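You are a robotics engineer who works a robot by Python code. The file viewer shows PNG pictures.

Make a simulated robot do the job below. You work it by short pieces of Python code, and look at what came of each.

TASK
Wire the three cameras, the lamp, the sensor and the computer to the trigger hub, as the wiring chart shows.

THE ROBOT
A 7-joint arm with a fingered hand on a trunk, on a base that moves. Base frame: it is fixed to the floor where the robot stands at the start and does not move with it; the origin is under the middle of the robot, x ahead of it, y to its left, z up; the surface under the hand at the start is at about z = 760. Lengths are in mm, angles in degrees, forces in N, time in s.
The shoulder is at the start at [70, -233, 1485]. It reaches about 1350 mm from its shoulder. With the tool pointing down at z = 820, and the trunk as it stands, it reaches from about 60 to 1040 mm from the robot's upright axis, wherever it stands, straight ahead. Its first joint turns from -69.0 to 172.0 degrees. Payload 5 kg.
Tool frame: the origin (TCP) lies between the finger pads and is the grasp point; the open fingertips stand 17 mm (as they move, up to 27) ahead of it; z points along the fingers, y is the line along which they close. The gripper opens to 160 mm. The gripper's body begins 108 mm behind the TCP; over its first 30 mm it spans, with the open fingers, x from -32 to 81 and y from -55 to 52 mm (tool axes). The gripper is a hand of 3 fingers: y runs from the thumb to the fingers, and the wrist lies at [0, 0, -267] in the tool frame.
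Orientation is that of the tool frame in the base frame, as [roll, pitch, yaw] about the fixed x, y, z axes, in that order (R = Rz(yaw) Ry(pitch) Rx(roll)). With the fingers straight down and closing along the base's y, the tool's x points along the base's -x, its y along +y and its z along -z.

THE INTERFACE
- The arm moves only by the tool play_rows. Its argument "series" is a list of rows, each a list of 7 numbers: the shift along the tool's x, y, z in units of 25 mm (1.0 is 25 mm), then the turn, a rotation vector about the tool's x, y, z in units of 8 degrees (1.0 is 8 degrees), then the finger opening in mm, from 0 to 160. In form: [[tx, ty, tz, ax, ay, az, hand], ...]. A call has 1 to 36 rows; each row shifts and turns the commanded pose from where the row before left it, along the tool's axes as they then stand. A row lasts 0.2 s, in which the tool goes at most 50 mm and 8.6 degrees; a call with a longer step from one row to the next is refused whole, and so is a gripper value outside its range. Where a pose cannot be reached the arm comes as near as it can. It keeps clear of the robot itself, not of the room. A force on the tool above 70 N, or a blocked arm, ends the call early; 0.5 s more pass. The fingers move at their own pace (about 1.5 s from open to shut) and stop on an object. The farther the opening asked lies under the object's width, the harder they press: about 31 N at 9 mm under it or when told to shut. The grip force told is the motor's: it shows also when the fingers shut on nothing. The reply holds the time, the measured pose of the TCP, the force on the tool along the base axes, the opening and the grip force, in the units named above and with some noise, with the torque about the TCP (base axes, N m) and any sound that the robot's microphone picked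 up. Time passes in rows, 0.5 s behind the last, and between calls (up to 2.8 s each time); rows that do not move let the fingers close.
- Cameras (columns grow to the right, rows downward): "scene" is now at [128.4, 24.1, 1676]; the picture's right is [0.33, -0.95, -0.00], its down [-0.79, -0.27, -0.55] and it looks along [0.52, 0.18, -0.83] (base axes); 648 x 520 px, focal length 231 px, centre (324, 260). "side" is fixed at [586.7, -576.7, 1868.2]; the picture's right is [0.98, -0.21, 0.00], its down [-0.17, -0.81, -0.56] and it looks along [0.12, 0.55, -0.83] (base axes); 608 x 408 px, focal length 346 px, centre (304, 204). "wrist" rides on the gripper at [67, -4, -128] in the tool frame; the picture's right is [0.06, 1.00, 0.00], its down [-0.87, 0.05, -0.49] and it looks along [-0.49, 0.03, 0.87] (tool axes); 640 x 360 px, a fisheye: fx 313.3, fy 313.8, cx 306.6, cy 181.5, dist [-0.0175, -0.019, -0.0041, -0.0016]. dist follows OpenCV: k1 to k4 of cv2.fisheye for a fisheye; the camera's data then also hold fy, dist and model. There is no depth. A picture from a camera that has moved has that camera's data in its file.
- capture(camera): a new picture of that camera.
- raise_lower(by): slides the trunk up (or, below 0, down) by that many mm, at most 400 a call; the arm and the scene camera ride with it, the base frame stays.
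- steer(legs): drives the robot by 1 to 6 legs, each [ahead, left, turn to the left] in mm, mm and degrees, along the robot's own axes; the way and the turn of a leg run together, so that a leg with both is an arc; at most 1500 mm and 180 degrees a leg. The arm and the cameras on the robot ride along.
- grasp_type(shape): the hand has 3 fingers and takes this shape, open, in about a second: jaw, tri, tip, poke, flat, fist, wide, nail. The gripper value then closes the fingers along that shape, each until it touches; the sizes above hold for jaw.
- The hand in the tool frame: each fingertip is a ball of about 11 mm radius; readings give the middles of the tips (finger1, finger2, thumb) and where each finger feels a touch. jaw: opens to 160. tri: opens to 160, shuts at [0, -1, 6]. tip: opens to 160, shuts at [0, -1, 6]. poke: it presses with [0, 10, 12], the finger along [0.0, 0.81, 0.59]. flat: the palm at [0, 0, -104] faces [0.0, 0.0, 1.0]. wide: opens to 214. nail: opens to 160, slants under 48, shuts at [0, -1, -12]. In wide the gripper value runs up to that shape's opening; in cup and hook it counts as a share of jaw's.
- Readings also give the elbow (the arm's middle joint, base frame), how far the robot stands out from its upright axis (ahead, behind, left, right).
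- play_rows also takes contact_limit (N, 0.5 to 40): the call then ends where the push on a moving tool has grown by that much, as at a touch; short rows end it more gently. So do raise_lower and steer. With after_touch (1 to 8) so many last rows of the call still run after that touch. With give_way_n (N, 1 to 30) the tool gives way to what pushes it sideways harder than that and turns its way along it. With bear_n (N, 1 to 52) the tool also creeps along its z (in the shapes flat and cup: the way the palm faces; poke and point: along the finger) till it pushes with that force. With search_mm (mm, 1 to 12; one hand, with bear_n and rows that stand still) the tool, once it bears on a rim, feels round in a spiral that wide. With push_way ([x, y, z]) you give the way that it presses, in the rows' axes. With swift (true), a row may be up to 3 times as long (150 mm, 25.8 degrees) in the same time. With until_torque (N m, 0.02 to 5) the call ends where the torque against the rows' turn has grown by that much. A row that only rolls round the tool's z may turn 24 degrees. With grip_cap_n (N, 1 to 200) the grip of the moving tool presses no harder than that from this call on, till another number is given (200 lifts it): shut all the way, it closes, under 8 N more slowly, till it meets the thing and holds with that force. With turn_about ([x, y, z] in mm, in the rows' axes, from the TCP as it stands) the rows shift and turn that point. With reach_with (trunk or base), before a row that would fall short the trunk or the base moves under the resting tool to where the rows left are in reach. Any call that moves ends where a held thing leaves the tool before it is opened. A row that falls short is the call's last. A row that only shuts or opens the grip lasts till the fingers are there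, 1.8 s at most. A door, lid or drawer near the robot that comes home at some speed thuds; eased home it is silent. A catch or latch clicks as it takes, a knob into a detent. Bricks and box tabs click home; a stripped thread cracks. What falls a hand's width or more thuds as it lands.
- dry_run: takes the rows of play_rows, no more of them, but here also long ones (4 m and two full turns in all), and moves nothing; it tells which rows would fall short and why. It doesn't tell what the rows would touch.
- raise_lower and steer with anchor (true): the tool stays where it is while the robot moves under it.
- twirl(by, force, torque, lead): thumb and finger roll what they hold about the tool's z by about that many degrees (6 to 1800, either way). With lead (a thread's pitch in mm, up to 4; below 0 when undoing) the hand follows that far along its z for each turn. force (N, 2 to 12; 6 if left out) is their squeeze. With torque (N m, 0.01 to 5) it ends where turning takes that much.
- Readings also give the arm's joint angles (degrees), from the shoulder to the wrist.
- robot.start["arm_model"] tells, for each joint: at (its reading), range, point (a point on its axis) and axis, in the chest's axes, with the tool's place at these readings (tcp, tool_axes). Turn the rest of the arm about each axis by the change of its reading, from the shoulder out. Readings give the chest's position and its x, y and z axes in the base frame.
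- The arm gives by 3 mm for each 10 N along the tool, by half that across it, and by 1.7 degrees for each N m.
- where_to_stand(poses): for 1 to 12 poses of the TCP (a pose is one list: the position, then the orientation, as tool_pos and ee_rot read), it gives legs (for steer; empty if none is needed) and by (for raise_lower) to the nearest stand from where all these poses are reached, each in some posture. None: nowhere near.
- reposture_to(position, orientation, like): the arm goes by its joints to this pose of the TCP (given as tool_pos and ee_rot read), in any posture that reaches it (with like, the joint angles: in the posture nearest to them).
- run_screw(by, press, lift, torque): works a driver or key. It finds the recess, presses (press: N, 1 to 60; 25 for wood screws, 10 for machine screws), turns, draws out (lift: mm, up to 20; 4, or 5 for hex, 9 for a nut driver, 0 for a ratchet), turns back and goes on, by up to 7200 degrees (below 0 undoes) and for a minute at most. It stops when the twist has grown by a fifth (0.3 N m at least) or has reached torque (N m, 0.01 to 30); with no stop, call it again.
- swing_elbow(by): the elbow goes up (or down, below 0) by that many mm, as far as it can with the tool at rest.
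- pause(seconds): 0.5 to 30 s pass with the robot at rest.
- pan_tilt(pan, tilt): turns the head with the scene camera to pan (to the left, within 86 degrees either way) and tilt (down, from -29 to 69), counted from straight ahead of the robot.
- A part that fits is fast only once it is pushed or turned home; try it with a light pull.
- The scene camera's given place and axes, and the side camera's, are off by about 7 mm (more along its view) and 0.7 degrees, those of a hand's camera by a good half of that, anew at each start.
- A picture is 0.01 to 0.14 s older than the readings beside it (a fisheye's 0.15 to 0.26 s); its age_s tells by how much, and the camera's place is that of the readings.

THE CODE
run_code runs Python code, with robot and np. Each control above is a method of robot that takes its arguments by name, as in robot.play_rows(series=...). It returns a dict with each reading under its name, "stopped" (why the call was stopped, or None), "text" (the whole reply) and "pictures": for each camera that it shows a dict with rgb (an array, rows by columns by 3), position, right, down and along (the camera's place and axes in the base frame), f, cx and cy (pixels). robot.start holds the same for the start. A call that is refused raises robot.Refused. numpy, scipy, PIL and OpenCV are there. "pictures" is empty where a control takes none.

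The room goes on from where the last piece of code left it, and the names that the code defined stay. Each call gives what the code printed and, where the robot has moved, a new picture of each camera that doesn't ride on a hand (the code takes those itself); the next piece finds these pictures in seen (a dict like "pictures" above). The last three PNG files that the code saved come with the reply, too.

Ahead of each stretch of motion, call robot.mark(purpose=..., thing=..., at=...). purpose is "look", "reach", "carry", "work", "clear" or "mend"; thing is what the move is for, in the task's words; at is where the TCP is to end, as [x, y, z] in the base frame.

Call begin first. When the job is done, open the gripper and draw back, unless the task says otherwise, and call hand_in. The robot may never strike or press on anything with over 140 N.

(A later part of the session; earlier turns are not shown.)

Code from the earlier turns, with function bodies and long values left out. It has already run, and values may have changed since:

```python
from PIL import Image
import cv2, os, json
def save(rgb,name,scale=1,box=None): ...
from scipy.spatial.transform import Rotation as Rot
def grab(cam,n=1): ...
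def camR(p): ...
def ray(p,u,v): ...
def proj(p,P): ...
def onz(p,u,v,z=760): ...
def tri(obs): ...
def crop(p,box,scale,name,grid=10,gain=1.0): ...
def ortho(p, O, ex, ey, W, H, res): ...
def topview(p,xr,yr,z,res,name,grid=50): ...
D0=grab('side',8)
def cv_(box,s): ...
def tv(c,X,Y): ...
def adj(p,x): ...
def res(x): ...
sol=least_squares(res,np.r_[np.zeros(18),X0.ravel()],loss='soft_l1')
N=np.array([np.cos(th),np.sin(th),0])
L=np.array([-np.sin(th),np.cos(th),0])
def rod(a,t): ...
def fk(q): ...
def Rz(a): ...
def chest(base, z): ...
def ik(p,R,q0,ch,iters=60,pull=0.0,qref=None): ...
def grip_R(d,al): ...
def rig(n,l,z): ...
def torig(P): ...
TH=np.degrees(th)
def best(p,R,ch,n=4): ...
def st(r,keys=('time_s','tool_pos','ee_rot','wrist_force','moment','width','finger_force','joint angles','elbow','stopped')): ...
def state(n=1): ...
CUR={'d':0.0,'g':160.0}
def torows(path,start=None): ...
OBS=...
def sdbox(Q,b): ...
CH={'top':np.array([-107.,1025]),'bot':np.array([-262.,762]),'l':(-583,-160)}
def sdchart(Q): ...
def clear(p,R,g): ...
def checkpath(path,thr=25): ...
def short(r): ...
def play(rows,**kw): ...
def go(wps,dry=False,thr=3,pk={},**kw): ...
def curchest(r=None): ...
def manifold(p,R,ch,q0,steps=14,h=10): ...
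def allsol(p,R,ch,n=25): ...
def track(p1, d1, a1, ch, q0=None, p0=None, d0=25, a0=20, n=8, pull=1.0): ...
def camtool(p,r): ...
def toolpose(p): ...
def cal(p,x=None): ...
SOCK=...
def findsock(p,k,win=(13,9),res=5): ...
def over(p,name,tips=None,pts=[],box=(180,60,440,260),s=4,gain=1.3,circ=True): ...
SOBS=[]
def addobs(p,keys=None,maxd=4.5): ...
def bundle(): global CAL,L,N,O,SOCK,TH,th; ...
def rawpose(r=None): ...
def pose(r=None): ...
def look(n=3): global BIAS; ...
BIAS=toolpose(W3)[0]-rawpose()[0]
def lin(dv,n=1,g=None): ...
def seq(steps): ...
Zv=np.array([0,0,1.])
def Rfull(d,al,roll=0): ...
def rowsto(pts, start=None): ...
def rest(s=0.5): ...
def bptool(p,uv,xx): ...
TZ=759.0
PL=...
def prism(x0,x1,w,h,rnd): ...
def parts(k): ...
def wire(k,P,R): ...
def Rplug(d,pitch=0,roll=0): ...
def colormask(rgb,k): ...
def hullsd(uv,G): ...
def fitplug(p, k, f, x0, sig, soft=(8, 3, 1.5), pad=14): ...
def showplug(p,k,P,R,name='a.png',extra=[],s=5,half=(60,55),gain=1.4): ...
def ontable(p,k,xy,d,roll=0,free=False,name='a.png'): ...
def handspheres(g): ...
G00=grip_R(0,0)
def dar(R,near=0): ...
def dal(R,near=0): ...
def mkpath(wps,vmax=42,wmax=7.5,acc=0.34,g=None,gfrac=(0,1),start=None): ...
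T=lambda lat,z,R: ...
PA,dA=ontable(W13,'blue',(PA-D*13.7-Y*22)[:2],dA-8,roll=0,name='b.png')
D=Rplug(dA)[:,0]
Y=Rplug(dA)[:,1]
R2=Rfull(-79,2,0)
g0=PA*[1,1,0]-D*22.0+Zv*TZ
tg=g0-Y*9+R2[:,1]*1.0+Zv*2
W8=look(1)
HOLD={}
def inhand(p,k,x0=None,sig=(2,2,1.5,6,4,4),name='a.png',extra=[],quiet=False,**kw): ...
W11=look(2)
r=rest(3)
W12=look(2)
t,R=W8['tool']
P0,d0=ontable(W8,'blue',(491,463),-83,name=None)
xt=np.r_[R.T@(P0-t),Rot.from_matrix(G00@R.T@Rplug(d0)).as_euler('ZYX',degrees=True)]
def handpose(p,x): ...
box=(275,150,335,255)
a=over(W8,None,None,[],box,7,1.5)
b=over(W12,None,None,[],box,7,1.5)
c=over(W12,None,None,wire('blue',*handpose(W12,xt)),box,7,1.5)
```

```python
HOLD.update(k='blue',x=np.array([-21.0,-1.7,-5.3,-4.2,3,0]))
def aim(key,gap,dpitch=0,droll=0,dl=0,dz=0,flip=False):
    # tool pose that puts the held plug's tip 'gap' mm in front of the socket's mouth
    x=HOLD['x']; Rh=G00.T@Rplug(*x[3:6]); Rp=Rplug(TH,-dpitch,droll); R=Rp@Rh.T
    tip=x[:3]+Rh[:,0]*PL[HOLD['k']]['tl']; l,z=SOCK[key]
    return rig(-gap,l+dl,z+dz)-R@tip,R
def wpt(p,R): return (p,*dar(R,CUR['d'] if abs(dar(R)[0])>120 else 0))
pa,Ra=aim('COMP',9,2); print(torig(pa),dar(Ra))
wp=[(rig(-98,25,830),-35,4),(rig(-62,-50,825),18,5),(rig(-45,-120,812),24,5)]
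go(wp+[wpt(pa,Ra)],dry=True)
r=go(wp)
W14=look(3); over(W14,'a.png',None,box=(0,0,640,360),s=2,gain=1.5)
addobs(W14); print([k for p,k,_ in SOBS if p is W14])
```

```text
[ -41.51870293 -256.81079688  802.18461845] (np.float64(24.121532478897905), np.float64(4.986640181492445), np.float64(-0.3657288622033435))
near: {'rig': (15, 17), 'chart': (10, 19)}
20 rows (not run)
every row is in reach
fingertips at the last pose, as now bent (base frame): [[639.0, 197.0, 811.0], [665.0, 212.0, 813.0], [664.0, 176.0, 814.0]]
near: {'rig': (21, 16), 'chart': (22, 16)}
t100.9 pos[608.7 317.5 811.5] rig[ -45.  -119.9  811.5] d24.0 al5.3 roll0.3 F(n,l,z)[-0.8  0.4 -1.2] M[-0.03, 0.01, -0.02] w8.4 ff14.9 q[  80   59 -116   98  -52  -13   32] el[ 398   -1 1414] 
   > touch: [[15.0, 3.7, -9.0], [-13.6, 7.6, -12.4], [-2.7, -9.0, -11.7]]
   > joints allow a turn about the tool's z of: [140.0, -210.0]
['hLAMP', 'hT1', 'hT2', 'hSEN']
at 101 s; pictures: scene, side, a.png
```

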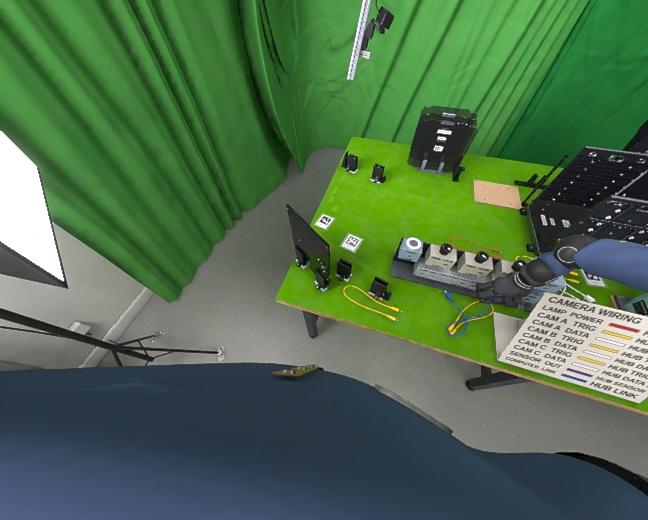

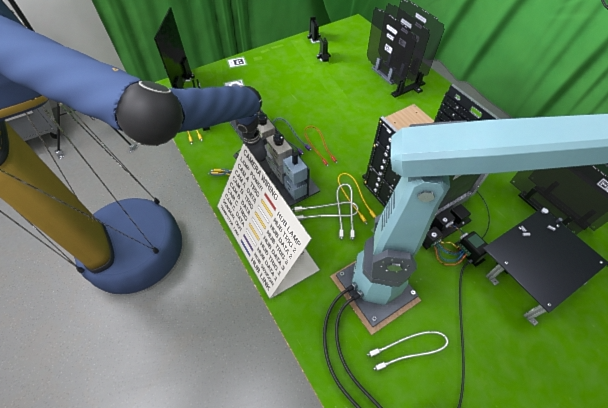

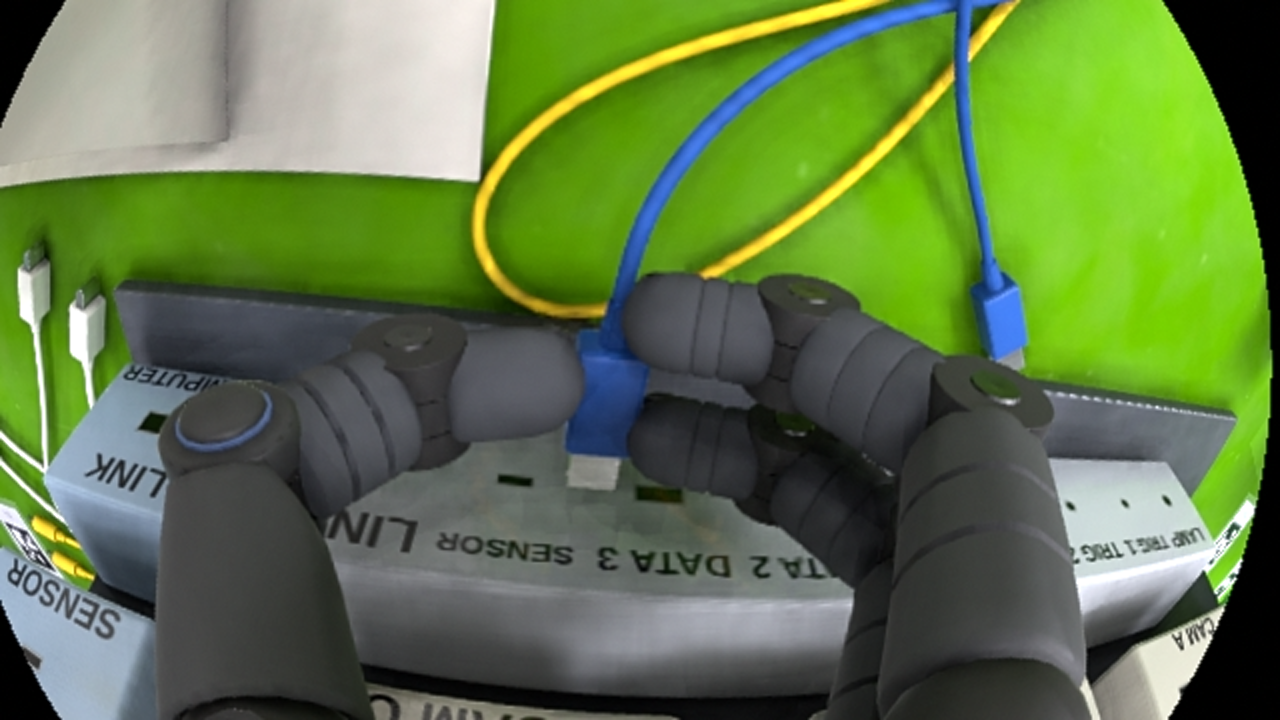

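```python
def sockbox(key,w,h):
    l,z=SOCK[key]; return np.array([rig(0,l+a*w/2,z+b*h/2) for a,b in((1,1),(1,-1),(-1,-1),(-1,1),(1,1))])
SZ={'blue':(12.7,9.1),'white':(13.2,5.7),'purple':(9.4,3.6),'yellow':(4.3,4.3),'red':(6.3,6.3)}
def tipstate(p,key):
    P,R=handpose(p,HOLD['x']); T=torig(P+R[:,0]*PL[HOLD['k']]['tl']); l,z=SOCK[key]
    e=Rot.from_matrix(Rplug(TH).T@R).as_euler('ZYX',degrees=True)
    print(f'tip n {T[0]:.1f} dl {T[1]-l:.1f} dz {T[2]-z:.1f}  yaw/pitch/roll {e.round(1)}'); return T-[0,l,z]
def viewins(p,key,name='a.png',s=6,gain=1.7):
    k=HOLD['k']; P,R=handpose(p,HOLD['x']); u=proj(cal(p),P); box=(int(u[0])-45,int(u[1])-50,int(u[0])+45,int(u[1])+50)
    im=np.hstack([over(p,None,None,[],box,s,gain),over(p,None,None,wire(k,P,R)+[sockbox(key,*SZ[k])],box,s,gain)]); Image.fromarray(im).save(name)
pa,Ra=aim('COMP',10,2)
r=go([wpt(pa,Ra)],pk=dict(contact_limit=5),vmax=20)
W14=look(3); tipstate(W14,'COMP'); viewins(W14,'COMP'); print(findsock(W14,'COMP'))
over(W14,'b.png',None,box=(0,0,640,360),s=1.5 and 2,gain=1.5)
```

```text
near: {'rig': (19, 8), 'chart': (9, 3)}
t107.1 pos[656.7 190.7 801.3] rig[ -43.  -255.5  801.3] d24.0 al4.8 roll-0.4 F(n,l,z)[0.2 1.1 0.4] M[-0.02, -0.02, 0.02] w8.4 ff14.7 q[  80   65 -117   89  -49   -6   19] el[ 366  -46 1420] 
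   > touch: [[15.4, 4.5, -9.3], [-14.7, 7.0, -12.5], [-2.2, -7.2, -12.1]]
   > joints allow a turn about the tool's z of: [160.0, -200.0]
tip n -10.9 dl 0.7 dz -0.3  yaw/pitch/roll [-0.3 -1.8 -0.1]
None
at 107 s; pictures: scene, side, a.png, b.png
```

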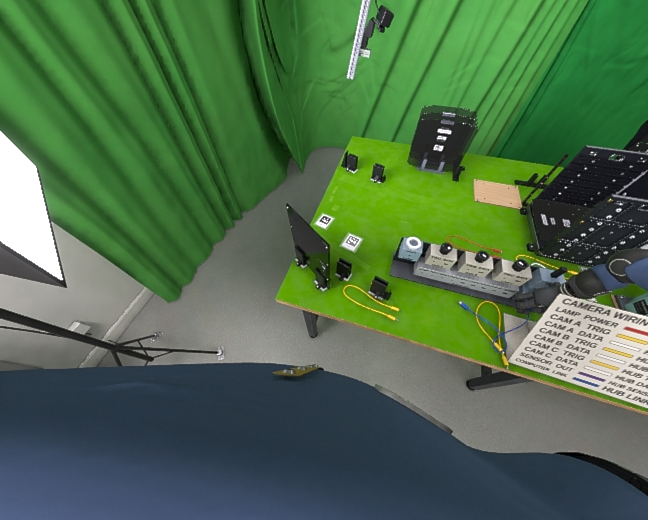

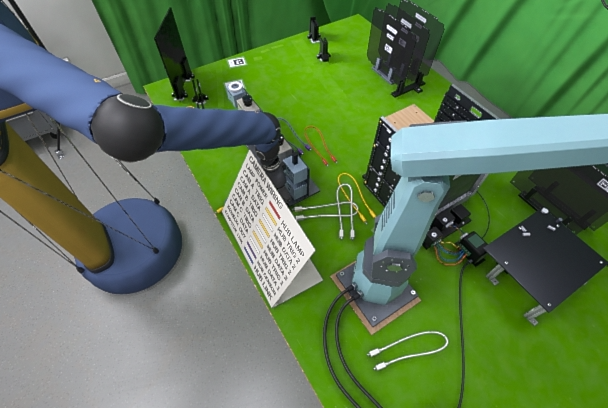

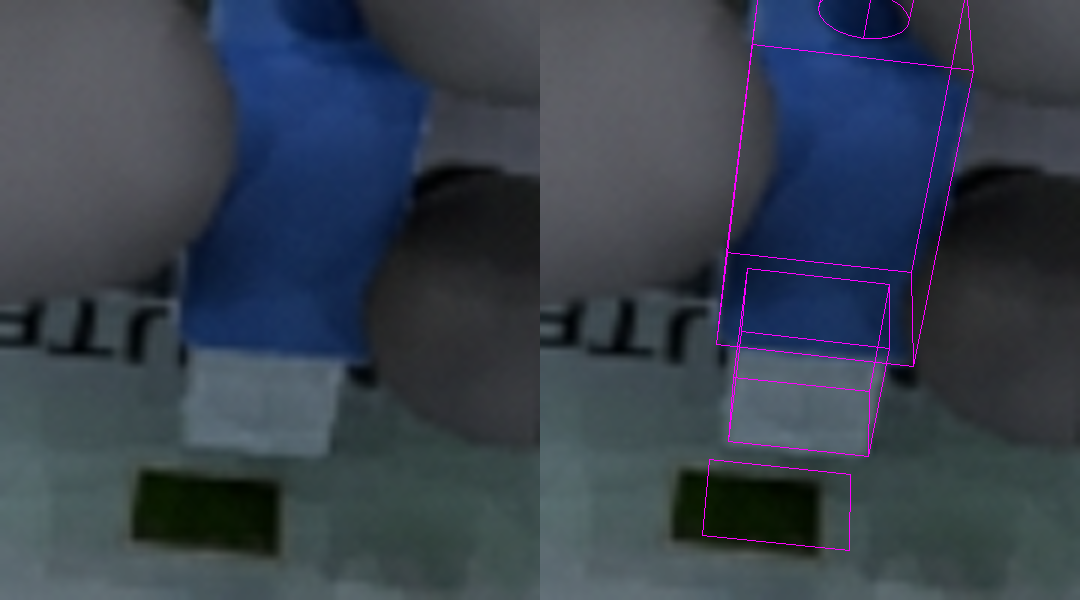

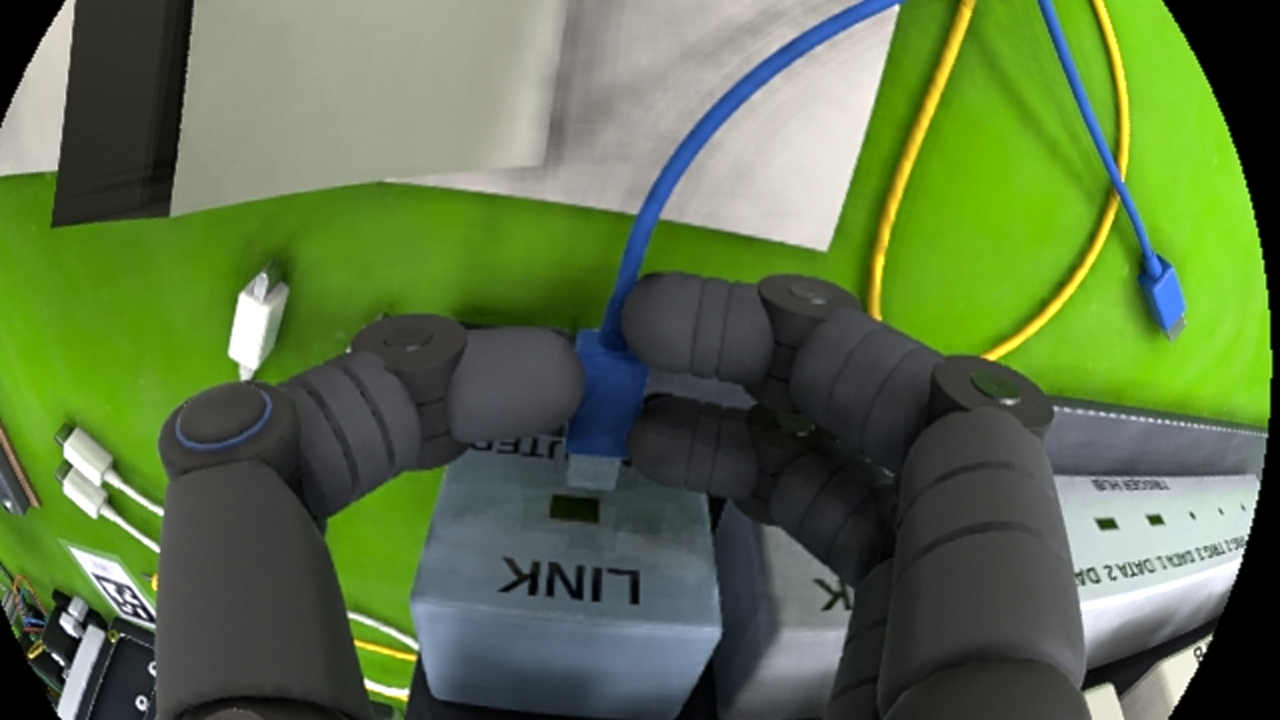

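```python
D1=grab('side',6); S1=grab('scene',6)
DADJ=sol.x[12:18]
def side(n=4): return adj(grab('side',n),DADJ)
D1a=adj(D1,DADJ)
a=np.clip(D0['rgb'][120:320,195:335],0,255).astype(np.uint8); b=np.clip(D1['rgb'][120:320,195:335],0,255).astype(np.uint8)
Image.fromarray(cv2.resize(np.hstack([a,b]),None,fx=4,fy=4,interpolation=cv2.INTER_CUBIC)).save('a.png')
crop(S1,(430,265,648,425),5,'b.png',20,1.1)
def rigview(p,nr,lr,z,res,name=None,grid=50,gain=1.0):
    im=np.ascontiguousarray(np.clip(ortho(p,rig(nr[1],lr[1],z),-L,-N,lr[1]-lr[0],nr[1]-nr[0],res)*float(gain),0,255).astype(np.uint8))
    for n in range(int(np.ceil(nr[0]/grid))*grid,int(nr[1]),grid):
        Y_=int((nr[1]-n)*res); cv2.putText(im,str(n),(2,Y_+4),0,0.42,(255,0,255),1)
        for l in range(int(np.ceil(lr[0]/grid))*grid,int(lr[1]),grid): cv2.drawMarker(im,(int((lr[1]-l)*res),Y_),(255,0,255),0,6,1)
    for l in range(int(np.ceil(lr[0]/grid))*grid,int(lr[1]),grid): cv2.putText(im,str(l),(int((lr[1]-l)*res)-14,12),0,0.42,(255,0,255),1)
    if name: Image.fromarray(im).save(name)
    return im
rigview(cal(W14),(-200,20),(-560,20),761,2,'c.png')
```

```text
at 107 s; pictures: a.png, b.png, c.png
```

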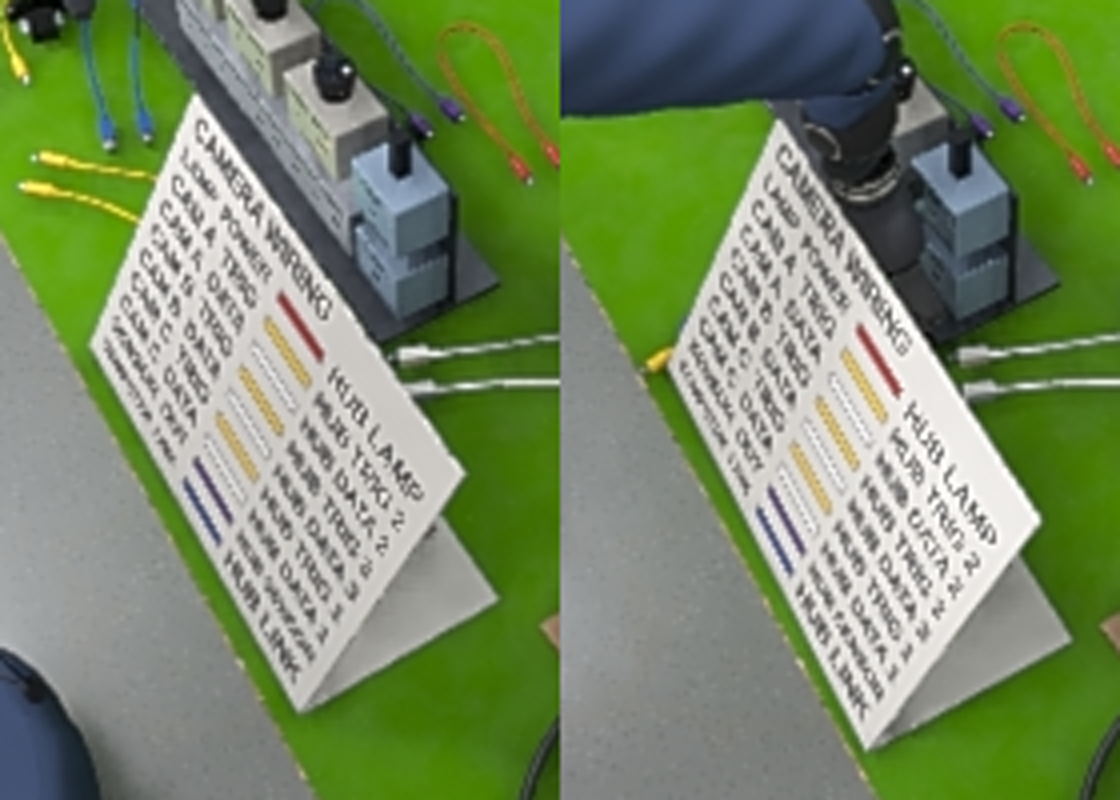

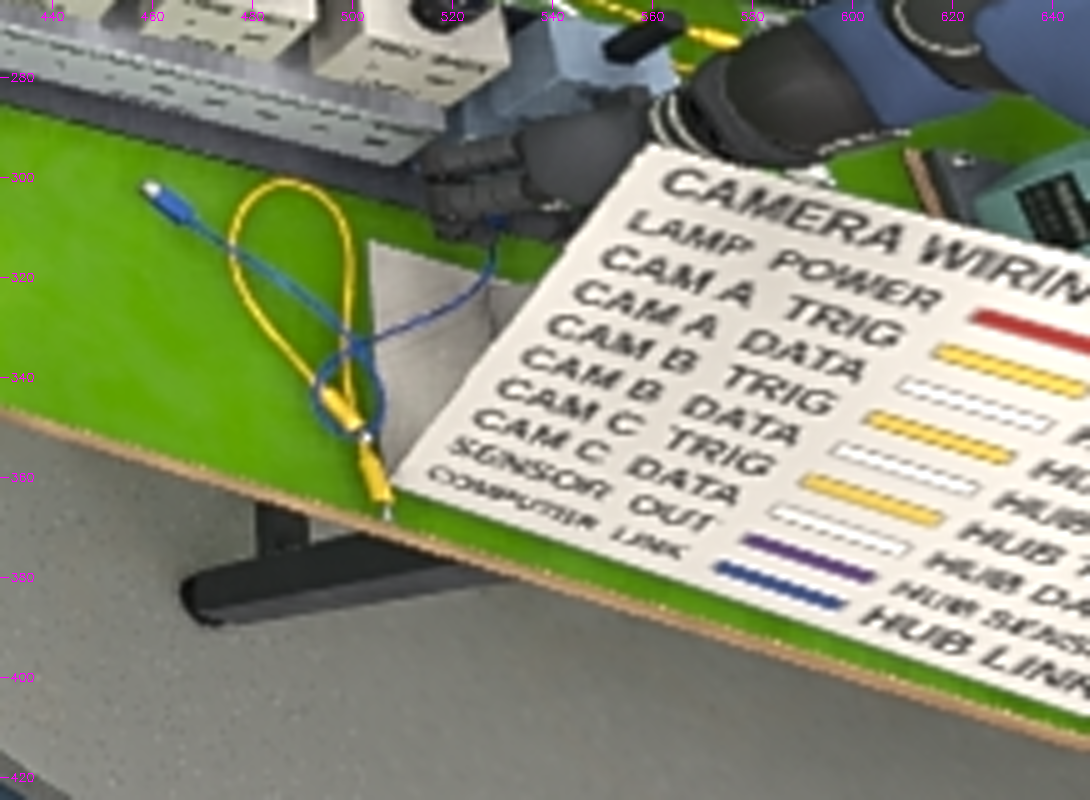

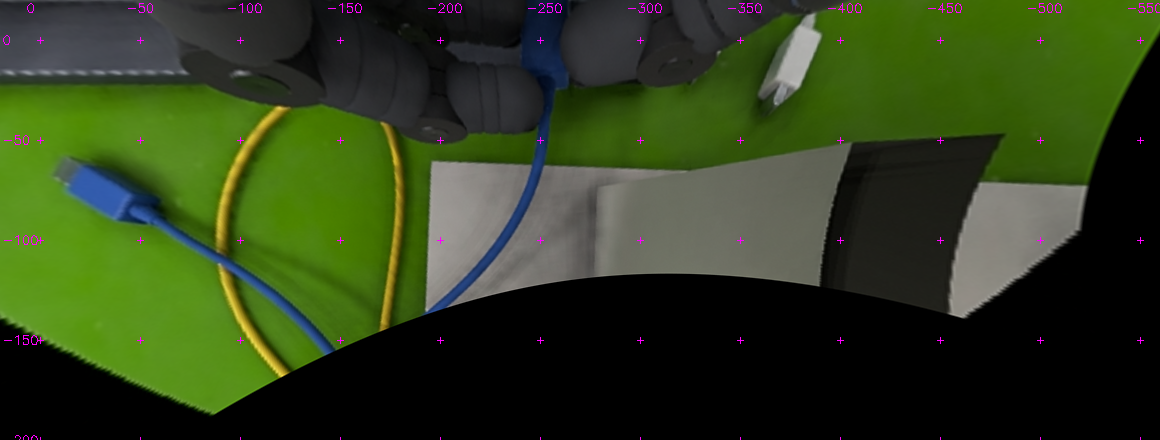

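```python
CH.update(top=np.array([-106.,1025]),bot=np.array([-260.,762]),l=(-620,-194)); OBS['block']=(-200,-70,-540,-277,760,906)
def findsock(p,k,win=(13,9),res=5):
    l,z=SOCK[k]; q=cal(p); uv=proj(q,rig(0,l,z))
    if not(8<uv[0]<632 and 8<uv[1]<352): return None
    im=ortho(q,rig(0,l+win[0],z+win[1]),-L,[0,0,-1],2*win[0],2*win[1],res).astype(float); g=im[...,[0,2]].mean(2)
    b=np.r_[g[0],g[-1],g[:,0],g[:,-1]]; bg=np.median(b); lo=g.min()
    if bg<35 or lo>0.72*bg: return None
    m=(g<(bg+lo)/2).astype(np.uint8); n,lab,stt,cen=cv2.connectedComponentsWithStats(m)
    ok=[i for i in range(1,n) if stt[i,0]>0 and stt[i,1]>0 and stt[i,0]+stt[i,2]<g.shape[1] and stt[i,1]+stt[i,3]<g.shape[0]]
    if not ok: return None
    i=max(ok,key=lambda i:stt[i,4]); mm=cv2.dilate((lab==i).astype(np.uint8),np.ones((7,7)))
    w=np.clip((bg*0.8-g)/(bg*0.8-lo),0,0.7)*mm; yy,xx=np.mgrid[:g.shape[0],:g.shape[1]]
    cx,cy=(w*xx).sum()/w.sum(),(w*yy).sum()/w.sum(); ll,zz=l+win[0]-cx/res,z+win[1]-cy/res
    return proj(q,rig(0,ll,zz)),(round(float(ll-l),2),round(float(zz-z),2)),(float(stt[i,2]/res),float(stt[i,3]/res))
f=findsock(W14,'COMP'); print(f)
e=tipstate(W14,'COMP')
HOLD['x'][1]-=0.3; e=tipstate(W14,'COMP')
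dl=f[1][0]-e[1]; dz=f[1][1]-e[2]; print(dl,dz)
robot.mark(purpose='work',thing='blue link cable plug into the computer LINK socket',at=list(pose()[0]+N*22))
r=play(seq([(L*dl+Zv*dz+N*6,3,0),(0*N,1,0)]),grip_cap_n=22)
W15=look(3); tipstate(W15,'COMP'); viewins(W15,'COMP',gain=2.2)
```

```text
(array([287.3440214 , 253.62062737]), (-2.51, 1.12), (13.0, 9.2))
tip n -10.9 dl 0.7 dz -0.3  yaw/pitch/roll [-0.3 -1.8 -0.1]
tip n -10.9 dl 0.4 dz -0.3  yaw/pitch/roll [-0.3 -1.8 -0.1]
-2.956082547979358 1.4437808503065481
t108.4 pos[663.3 190.3 802.9] rig[ -37.  -258.1  802.9] d24.0 al4.8 roll-0.4 F(n,l,z)[-0.7 -0.5  0.3] M[0.02, 0.02, 0.03] w7.2 ff22.2 q[  80   65 -117   88  -50   -6   19] el[ 366  -39 1418] 
   > touch: [[14.7, 4.0, -9.3], [-14.8, 8.4, -12.2], [-2.4, -8.0, -9.8]]
   > joints allow a turn about the tool's z of: [160.0, -200.0]
tip n -5.0 dl -1.9 dz 2.1  yaw/pitch/roll [-0.4 -2.  -0. ]
at 109 s; pictures: scene, side, a.png
```

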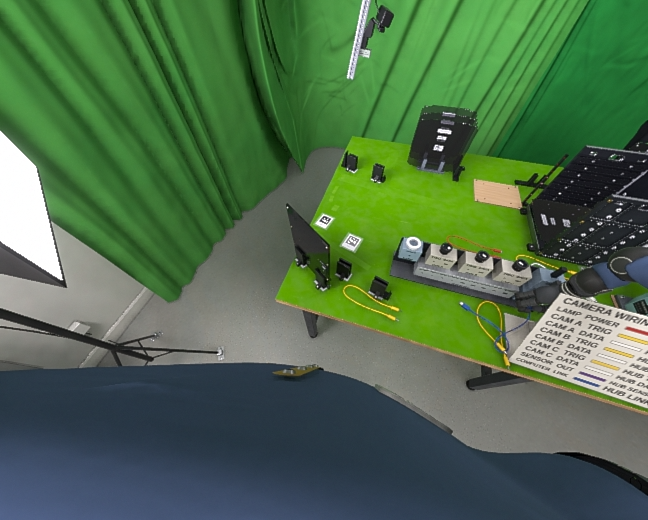

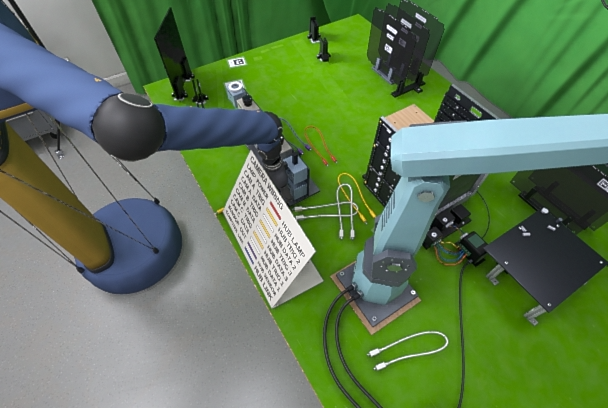

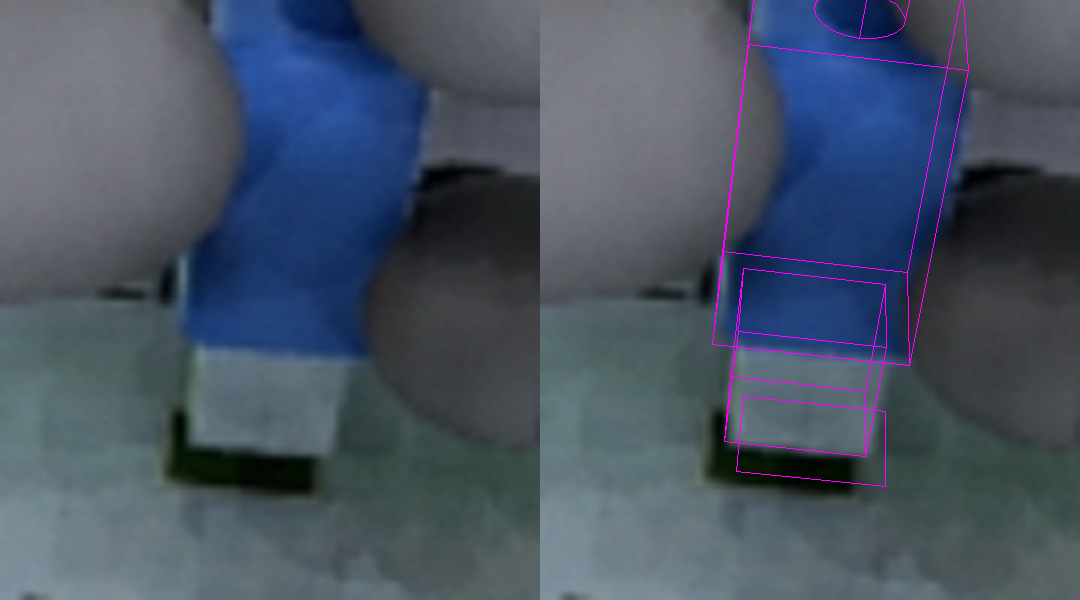

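```python
HOLD['x'][1]+=0.3; SOCK['COMP']=(SOCK['COMP'][0]-2.5,SOCK['COMP'][1]+1.0)
r=play(seq([(-L*1.0-Zv*1.0+N*2,2,0),(N*15,12,0)]),contact_limit=4)
W15=look(3); tipstate(W15,'COMP'); viewins(W15,'COMP',gain=2.2)
```

```text
t111.5 pos[670.4 191.5 804.1] rig[ -29.9 -259.4  804.1] d24.0 al4.8 roll-0.2 F(n,l,z)[ 0.9  0.5 -0.6] M[-0.02, 0.07, 0.0] w7.1 ff21.1 q[  81   64 -118   87  -49   -4   19] el[ 374  -33 1419] STOP:stopped in row 10: the force on the tool changed by as much as was asked; the commanded pose now lies on the row's line, as far along as the tool got
   > touch: [[14.9, 4.1, -9.0], [-14.8, 7.5, -12.1], [-0.5, -7.3, -10.6]]
   > joints allow a turn about the tool's z of: [160.0, -200.0]
   > stopped in row 10: the force on the tool changed by as much as was asked; the commanded pose now lies on the row's line, as far along as the tool got
tip n 3.8 dl -1.5 dz -0.1  yaw/pitch/roll [-0.3 -2.   0. ]
at 112 s; pictures: scene, side, a.png
```

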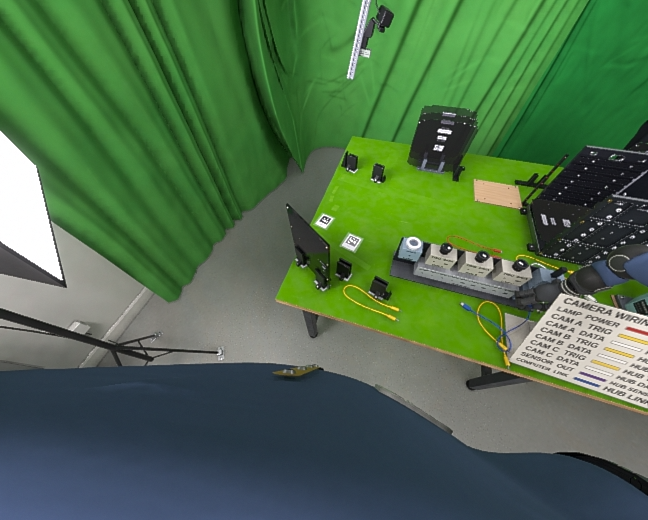

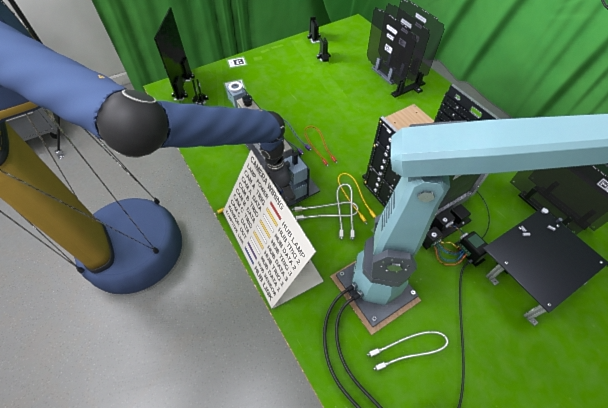

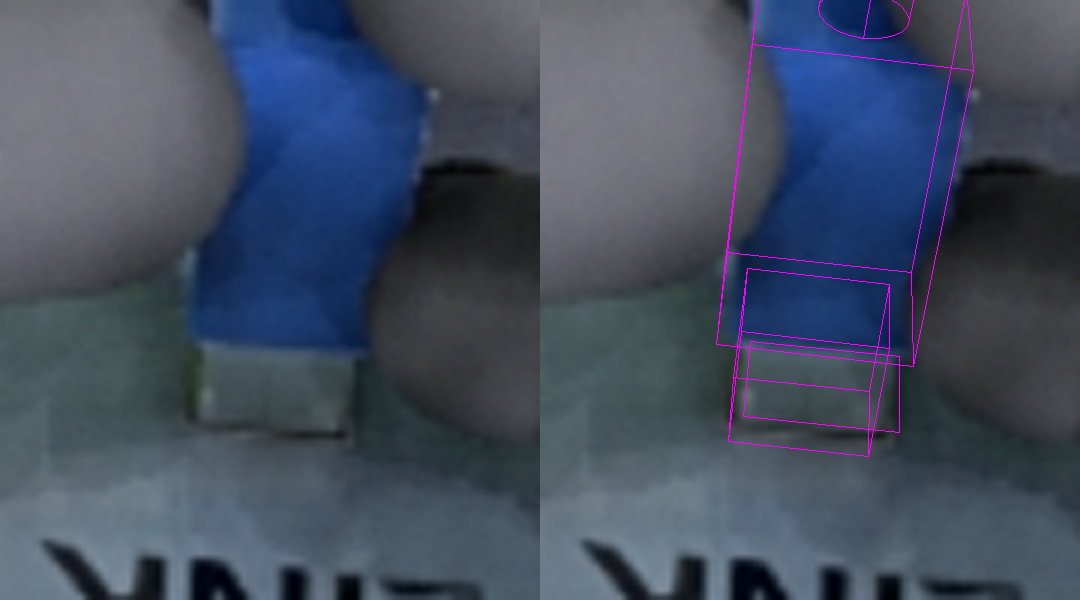

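```python
def push(F,n=8,way=None,**kw):
    p,R=pose(); w=R.T@(N if way is None else way)
    return play(lin([0,0,0],n),bear_n=F,push_way=[float(v) for v in w],**kw)
r=push(10,8)
W15=look(3); tipstate(W15,'COMP'); viewins(W15,'COMP',gain=2.2)
```

```text
t113.4 pos[676.9 191.8 803.6] rig[ -23.7 -261.3  803.6] d24.0 al4.8 roll-0.2 F(n,l,z)[-8.8  0.1  0. ] M[0.06, -0.06, 0.04] w7.2 ff21.9 q[  81   63 -118   86  -49   -4   19] el[ 376  -29 1422] 
   > mean force: [-6.95, -0.78, -0.15]
   > touch: [[14.2, 3.6, -8.7], [-14.7, 8.0, -12.0], [-1.0, -6.9, -11.2]]
   > joints allow a turn about the tool's z of: [160.0, -200.0]
tip n 6.5 dl -0.3 dz -0.5  yaw/pitch/roll [-0.3 -1.8 -0. ]
at 113 s; pictures: scene, side, a.png
```

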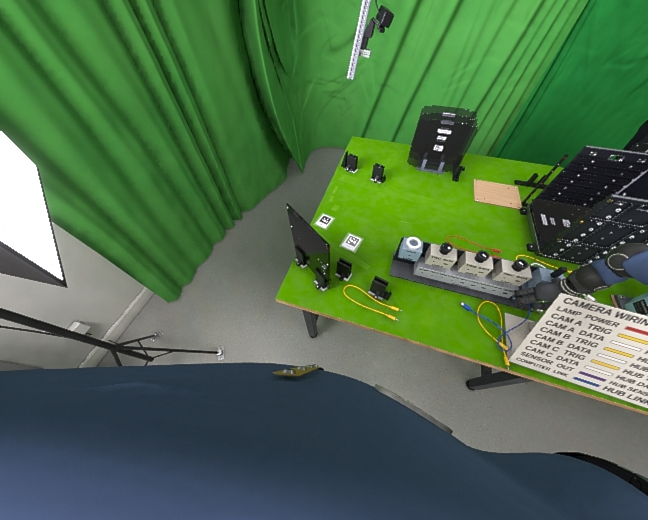

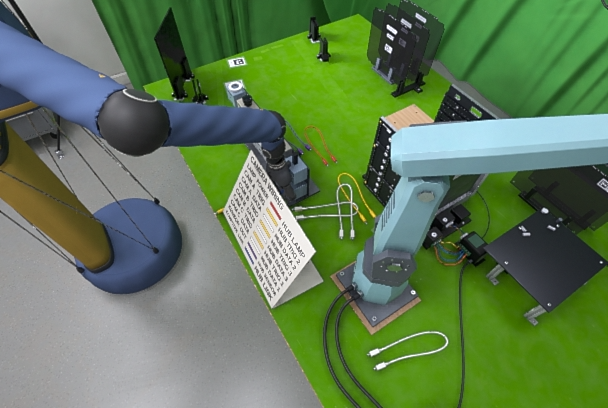

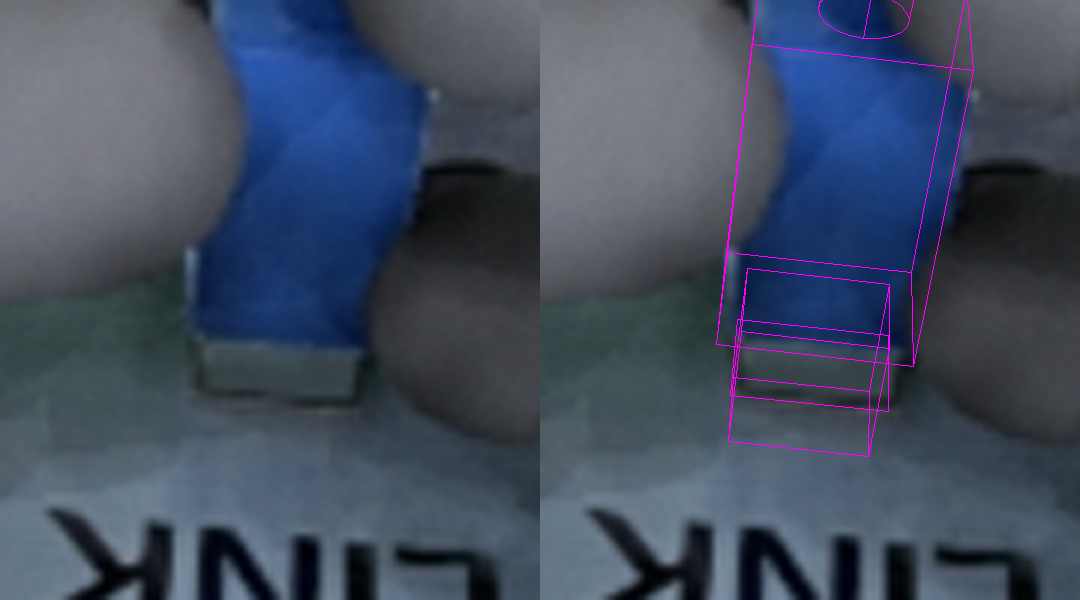

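```python
r=push(16,10)
W15=look(3); tipstate(W15,'COMP'); viewins(W15,'COMP',gain=2.2); print(torig(W15['tool'][0]))
```

```text
t115.6 pos[675.8 193.4 801.5] rig[ -24.1 -259.4  801.5] d24.0 al4.8 roll-0.2 F(n,l,z)[-15.3   1.1   2.8] M[0.08, -0.11, 0.07] w7.4 ff22.3 q[  81   63 -118   86  -49   -4   19] el[ 377  -27 1420] 
   > mean force: [-13.38, -3.35, 2.05]
   > touch: [[13.6, 4.1, -9.8], [-14.6, 8.5, -12.3], [-0.7, -7.4, -10.8]]
   > joints allow a turn about the tool's z of: [160.0, -200.0]
tip n 9.6 dl -0.2 dz -1.7  yaw/pitch/roll [-0.3 -1.8  0. ]
[ -22.89771912 -259.38157356  801.55257266]
at 116 s; pictures: scene, side, a.png
```

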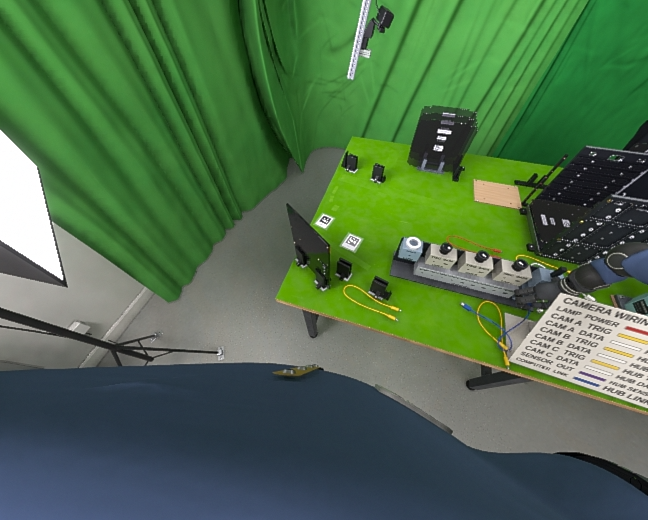

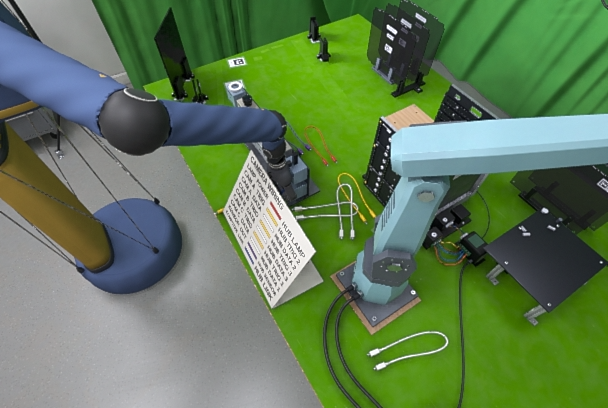

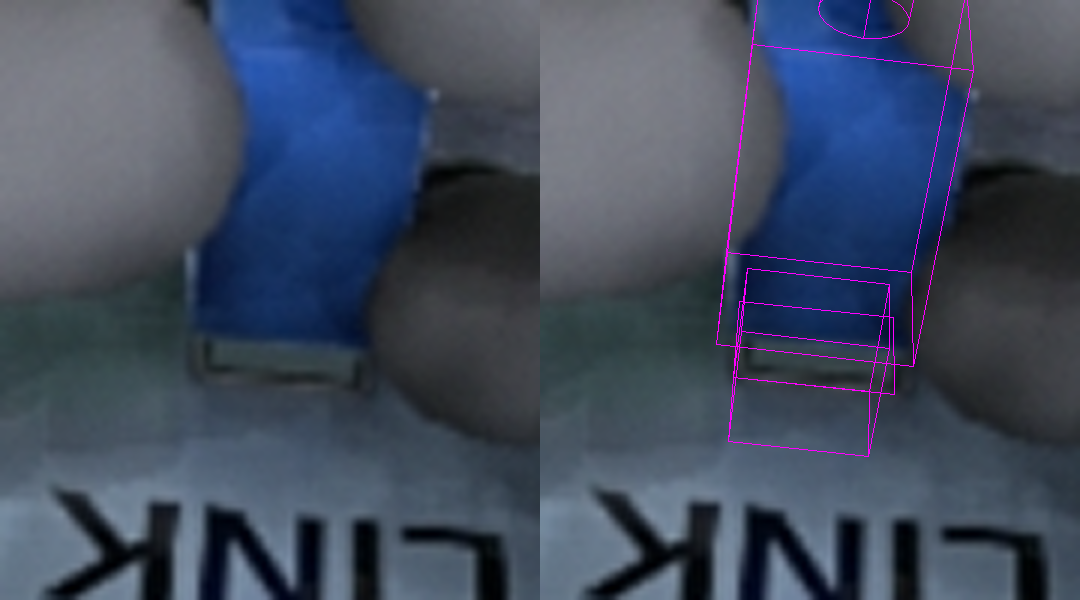

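```python
r=play(seq([(-N*3.5,1,0),(0*N,2,20),(-N*16+Zv*0.5,3,20)]))
W15=look(2); a=over(W15,None,None,box=(230,120,370,280),s=4,gain=2.0); print(torig(W15['tool'][0]))
r=play(lin([0,0,0],1,0),grip_cap_n=4); print(r['fingertips'])
r=push(16,12)
W15=look(2); b=over(W15,None,None,box=(230,120,370,280),s=4,gain=2.0); print(torig(W15['tool'][0]))
Image.fromarray(np.hstack([a,b])).save('a.png')
```

```text
t118.4 pos[663.4 190.2 804.8] rig[ -36.9 -258.2  804.8] d24.0 al4.9 roll-0.2 F(n,l,z)[-0.5  0.3 -1. ] M[0.02, -0.02, 0.03] w20.0 ff0.0 q[  81   65 -118   88  -49   -5   19] el[ 368  -40 1420] 
   > joints allow a turn about the tool's z of: [160.0, -200.0]
[ -36.37248343 -260.45016207  805.15319845]
t119.5 pos[664.4 188.6 805.1] rig[ -36.6 -260.1  805.1] d24.0 al4.9 roll-0.2 F(n,l,z)[-0.9  1.4 -0.1] M[0.03, 0.04, -0.02] w7.2 ff3.2 q[  81   65 -118   88  -49   -5   19] el[ 368  -40 1420] 
   > mean force: [-0.4, 0.36, -0.09]
   > touch: [-, -, [-5.9, -9.9, -10.2]]
   > joints allow a turn about the tool's z of: [160.0, -200.0]
[[15.0, 8.0, -10.9], [-14.9, 16.8, -12.3], [0.3, -18.6, -12.4]]
t122.7 pos[673.4 190.1 804.2] rig[ -27.6 -261.7  804.2] d23.8 al4.8 roll-0.3 F(n,l,z)[-14.9  -0.2   1.2] M[0.09, -0.06, -0.03] w5.7 ff3.8 q[  81   64 -117   87  -50   -4   19] el[ 374  -30 1419] 
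   > mean force: [-10.79, -5.31, 2.02]
   > touch: [[7.8, 3.0, -6.8], [-14.7, 7.1, -11.3], [-2.3, -8.1, -12.0]]
   > joints allow a turn about the tool's z of: [160.0, -200.0]
   > heard: snap
[ -28.03996611 -258.81409279  802.24548931]
at 123 s; pictures: scene, side, a.png
```

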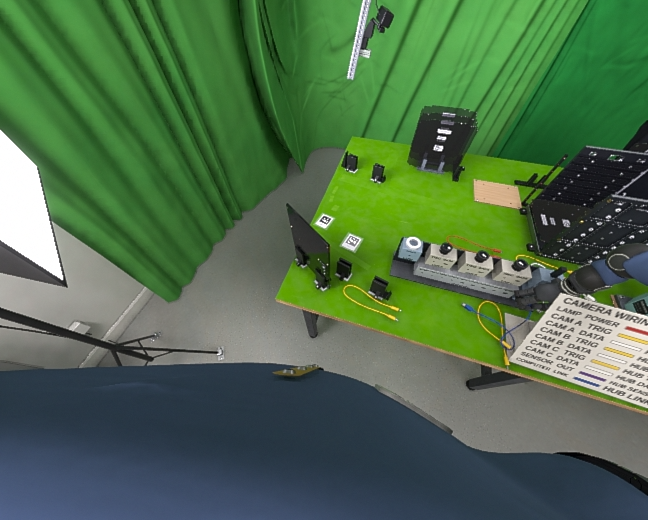

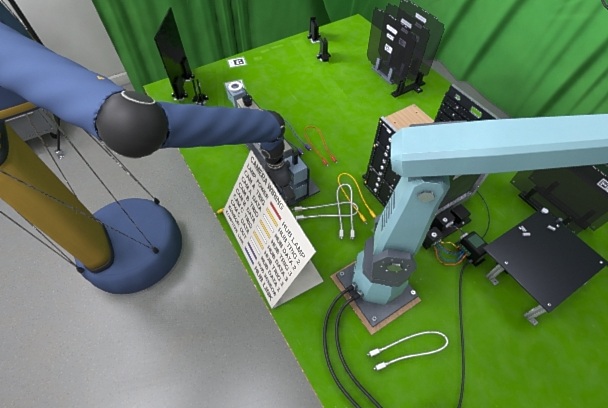

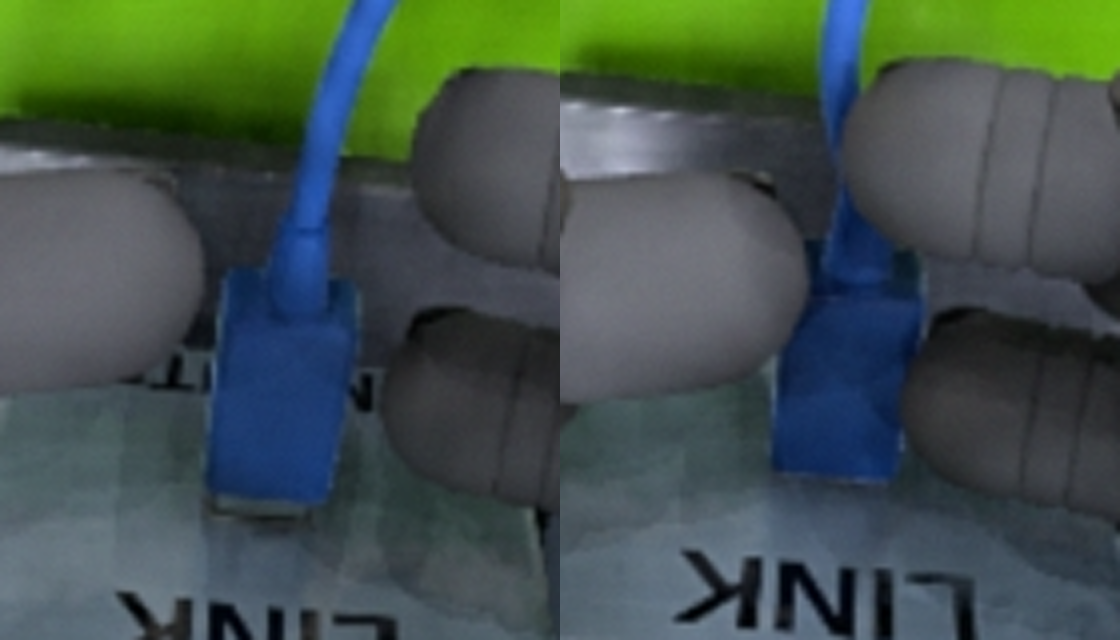

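```python
r=play(seq([(-N*3,1,0),(0*N,1,0)]),grip_cap_n=10)
r=play(seq([(-N*3,3,0),(0*N,3,0)]))
W15=look(2); a=over(W15,None,None,box=(230,120,370,280),s=3,gain=2.0); print(torig(W15['tool'][0]))
Image.fromarray(a).save('a.png')
```

```text
t123.4 pos[671.4 192.5 802.1] rig[ -28.6 -258.8  802.1] d23.8 al4.8 roll-0.2 F(n,l,z)[-7.8 -0.4  1.5] M[0.07, -0.07, -0.04] w5.0 ff9.9 q[  80   64 -117   87  -50   -5   19] el[ 371  -35 1421] 
   > touch: [[7.1, 3.0, -7.0], [-14.9, 7.6, -11.3], [-2.4, -8.4, -12.1]]
   > joints allow a turn about the tool's z of: [160.0, -200.0]
t125.0 pos[670.7 192.5 802.6] rig[ -29.2 -258.6  802.6] d23.8 al4.8 roll-0.2 F(n,l,z)[-2.5 -1.6  0.8] M[0.03, 0.02, -0.06] w4.8 ff9.7 q[  80   64 -117   87  -50   -5   19] el[ 373  -39 1420] 
   > mean force: [-1.75, -2.6, 0.66]
   > touch: [-, [-13.9, 6.5, -10.2], [-3.2, -7.9, -10.9]]
   > joints allow a turn about the tool's z of: [160.0, -200.0]
[ -29.66981011 -260.75445231  803.1828182 ]
at 125 s; pictures: scene, side, a.png
```

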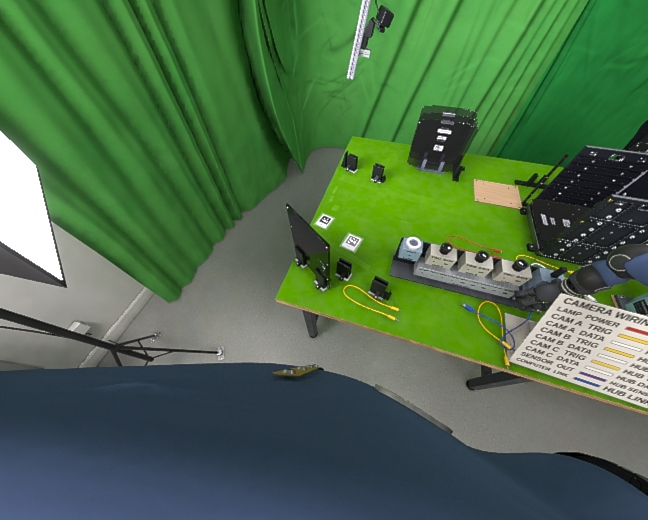

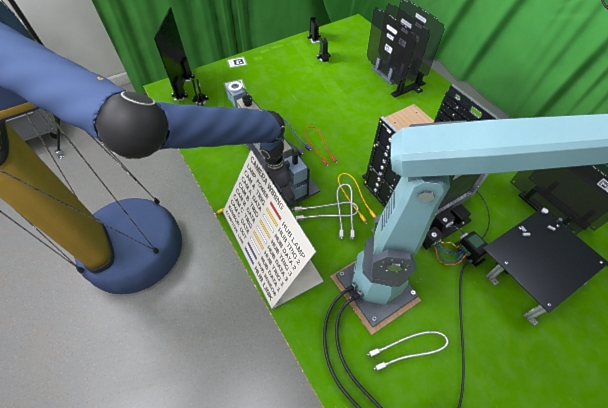

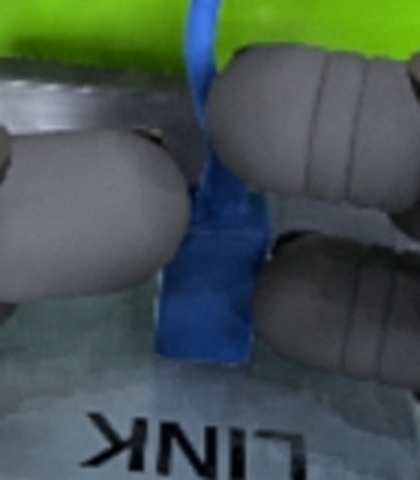

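```python
r=play(seq([(-N*2.5,2,0),(0*N,3,0)]))
W15=look(1); a=over(W15,None,None,box=(230,120,370,280),s=3,gain=2.0)
robot.mark(purpose='clear',thing='blue link cable plug',at=list(rig(-60,-110,850)))
r=play(seq([(N*1,2,24),(Zv*8-N*2+L*1,1,24)]))
W16=look(1); b=over(W16,None,None,box=(230,120,370,280),s=3,gain=2.0); Image.fromarray(np.hstack([a,b])).save('a.png')
r=go([(rig(-35,-252,826),24,4),(rig(-37,-150,830),24,4),(rig(-70,-90,860),45,4)],thr=-5,g=30)
W16=look(3); rigview(cal(W16),(-300,20),(-280,120),763,2.5,'b.png')
SADJ=sol.x[6:12]
s=grab('scene',4); crop(s,(430,265,560,385),6,'c.png',0,1.1)
```

```text
t126.3 pos[669.9 190.7 803. ] rig[ -30.7 -260.   803. ] d23.8 al4.8 roll-0.2 F(n,l,z)[ 1.6 -0.7  1.4] M[0.0, 0.05, -0.05] w3.8 ff10.3 q[  80   64 -117   88  -50   -5   19] el[ 370  -36 1422] 
   > mean force: [2.07, -1.15, 0.84]
   > touch: [-, [-14.0, 7.1, -10.2], [-5.2, -8.0, -9.0]]
   > joints allow a turn about the tool's z of: [160.0, -200.0]
t128.9 pos[667.3 193.2 812.8] rig[ -32.2 -256.7  812.8] d23.9 al4.8 roll-0.3 F(n,l,z)[ 0.2  0.7 -0.2] M[-0.01, 0.0, -0.02] w22.5 ff0.0 q[  81   65 -117   88  -50   -5   19] el[ 369  -39 1424] 
   > joints allow a turn about the tool's z of: [160.0, -200.0]
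near: {'rig': (12, 2), 'lens': (18, 2), 'block': (16, 1), 'chart': (18, 1)}
t131.0 pos[574.2 336.2 861.9] rig[-70.9 -90.5 861.9] d45.0 al4.1 roll-0.1 F(n,l,z)[-0.4  0.4  0.4] M[0.0, -0.01, 0.02] w29.1 ff0.1 q[  84   61 -116  105  -56  -12   16] el[ 393  -10 1436] 
   > joints allow a turn about the tool's z of: [160.0, -190.0]
at 131 s; pictures: scene, side, a.png, b.png, c.png
```

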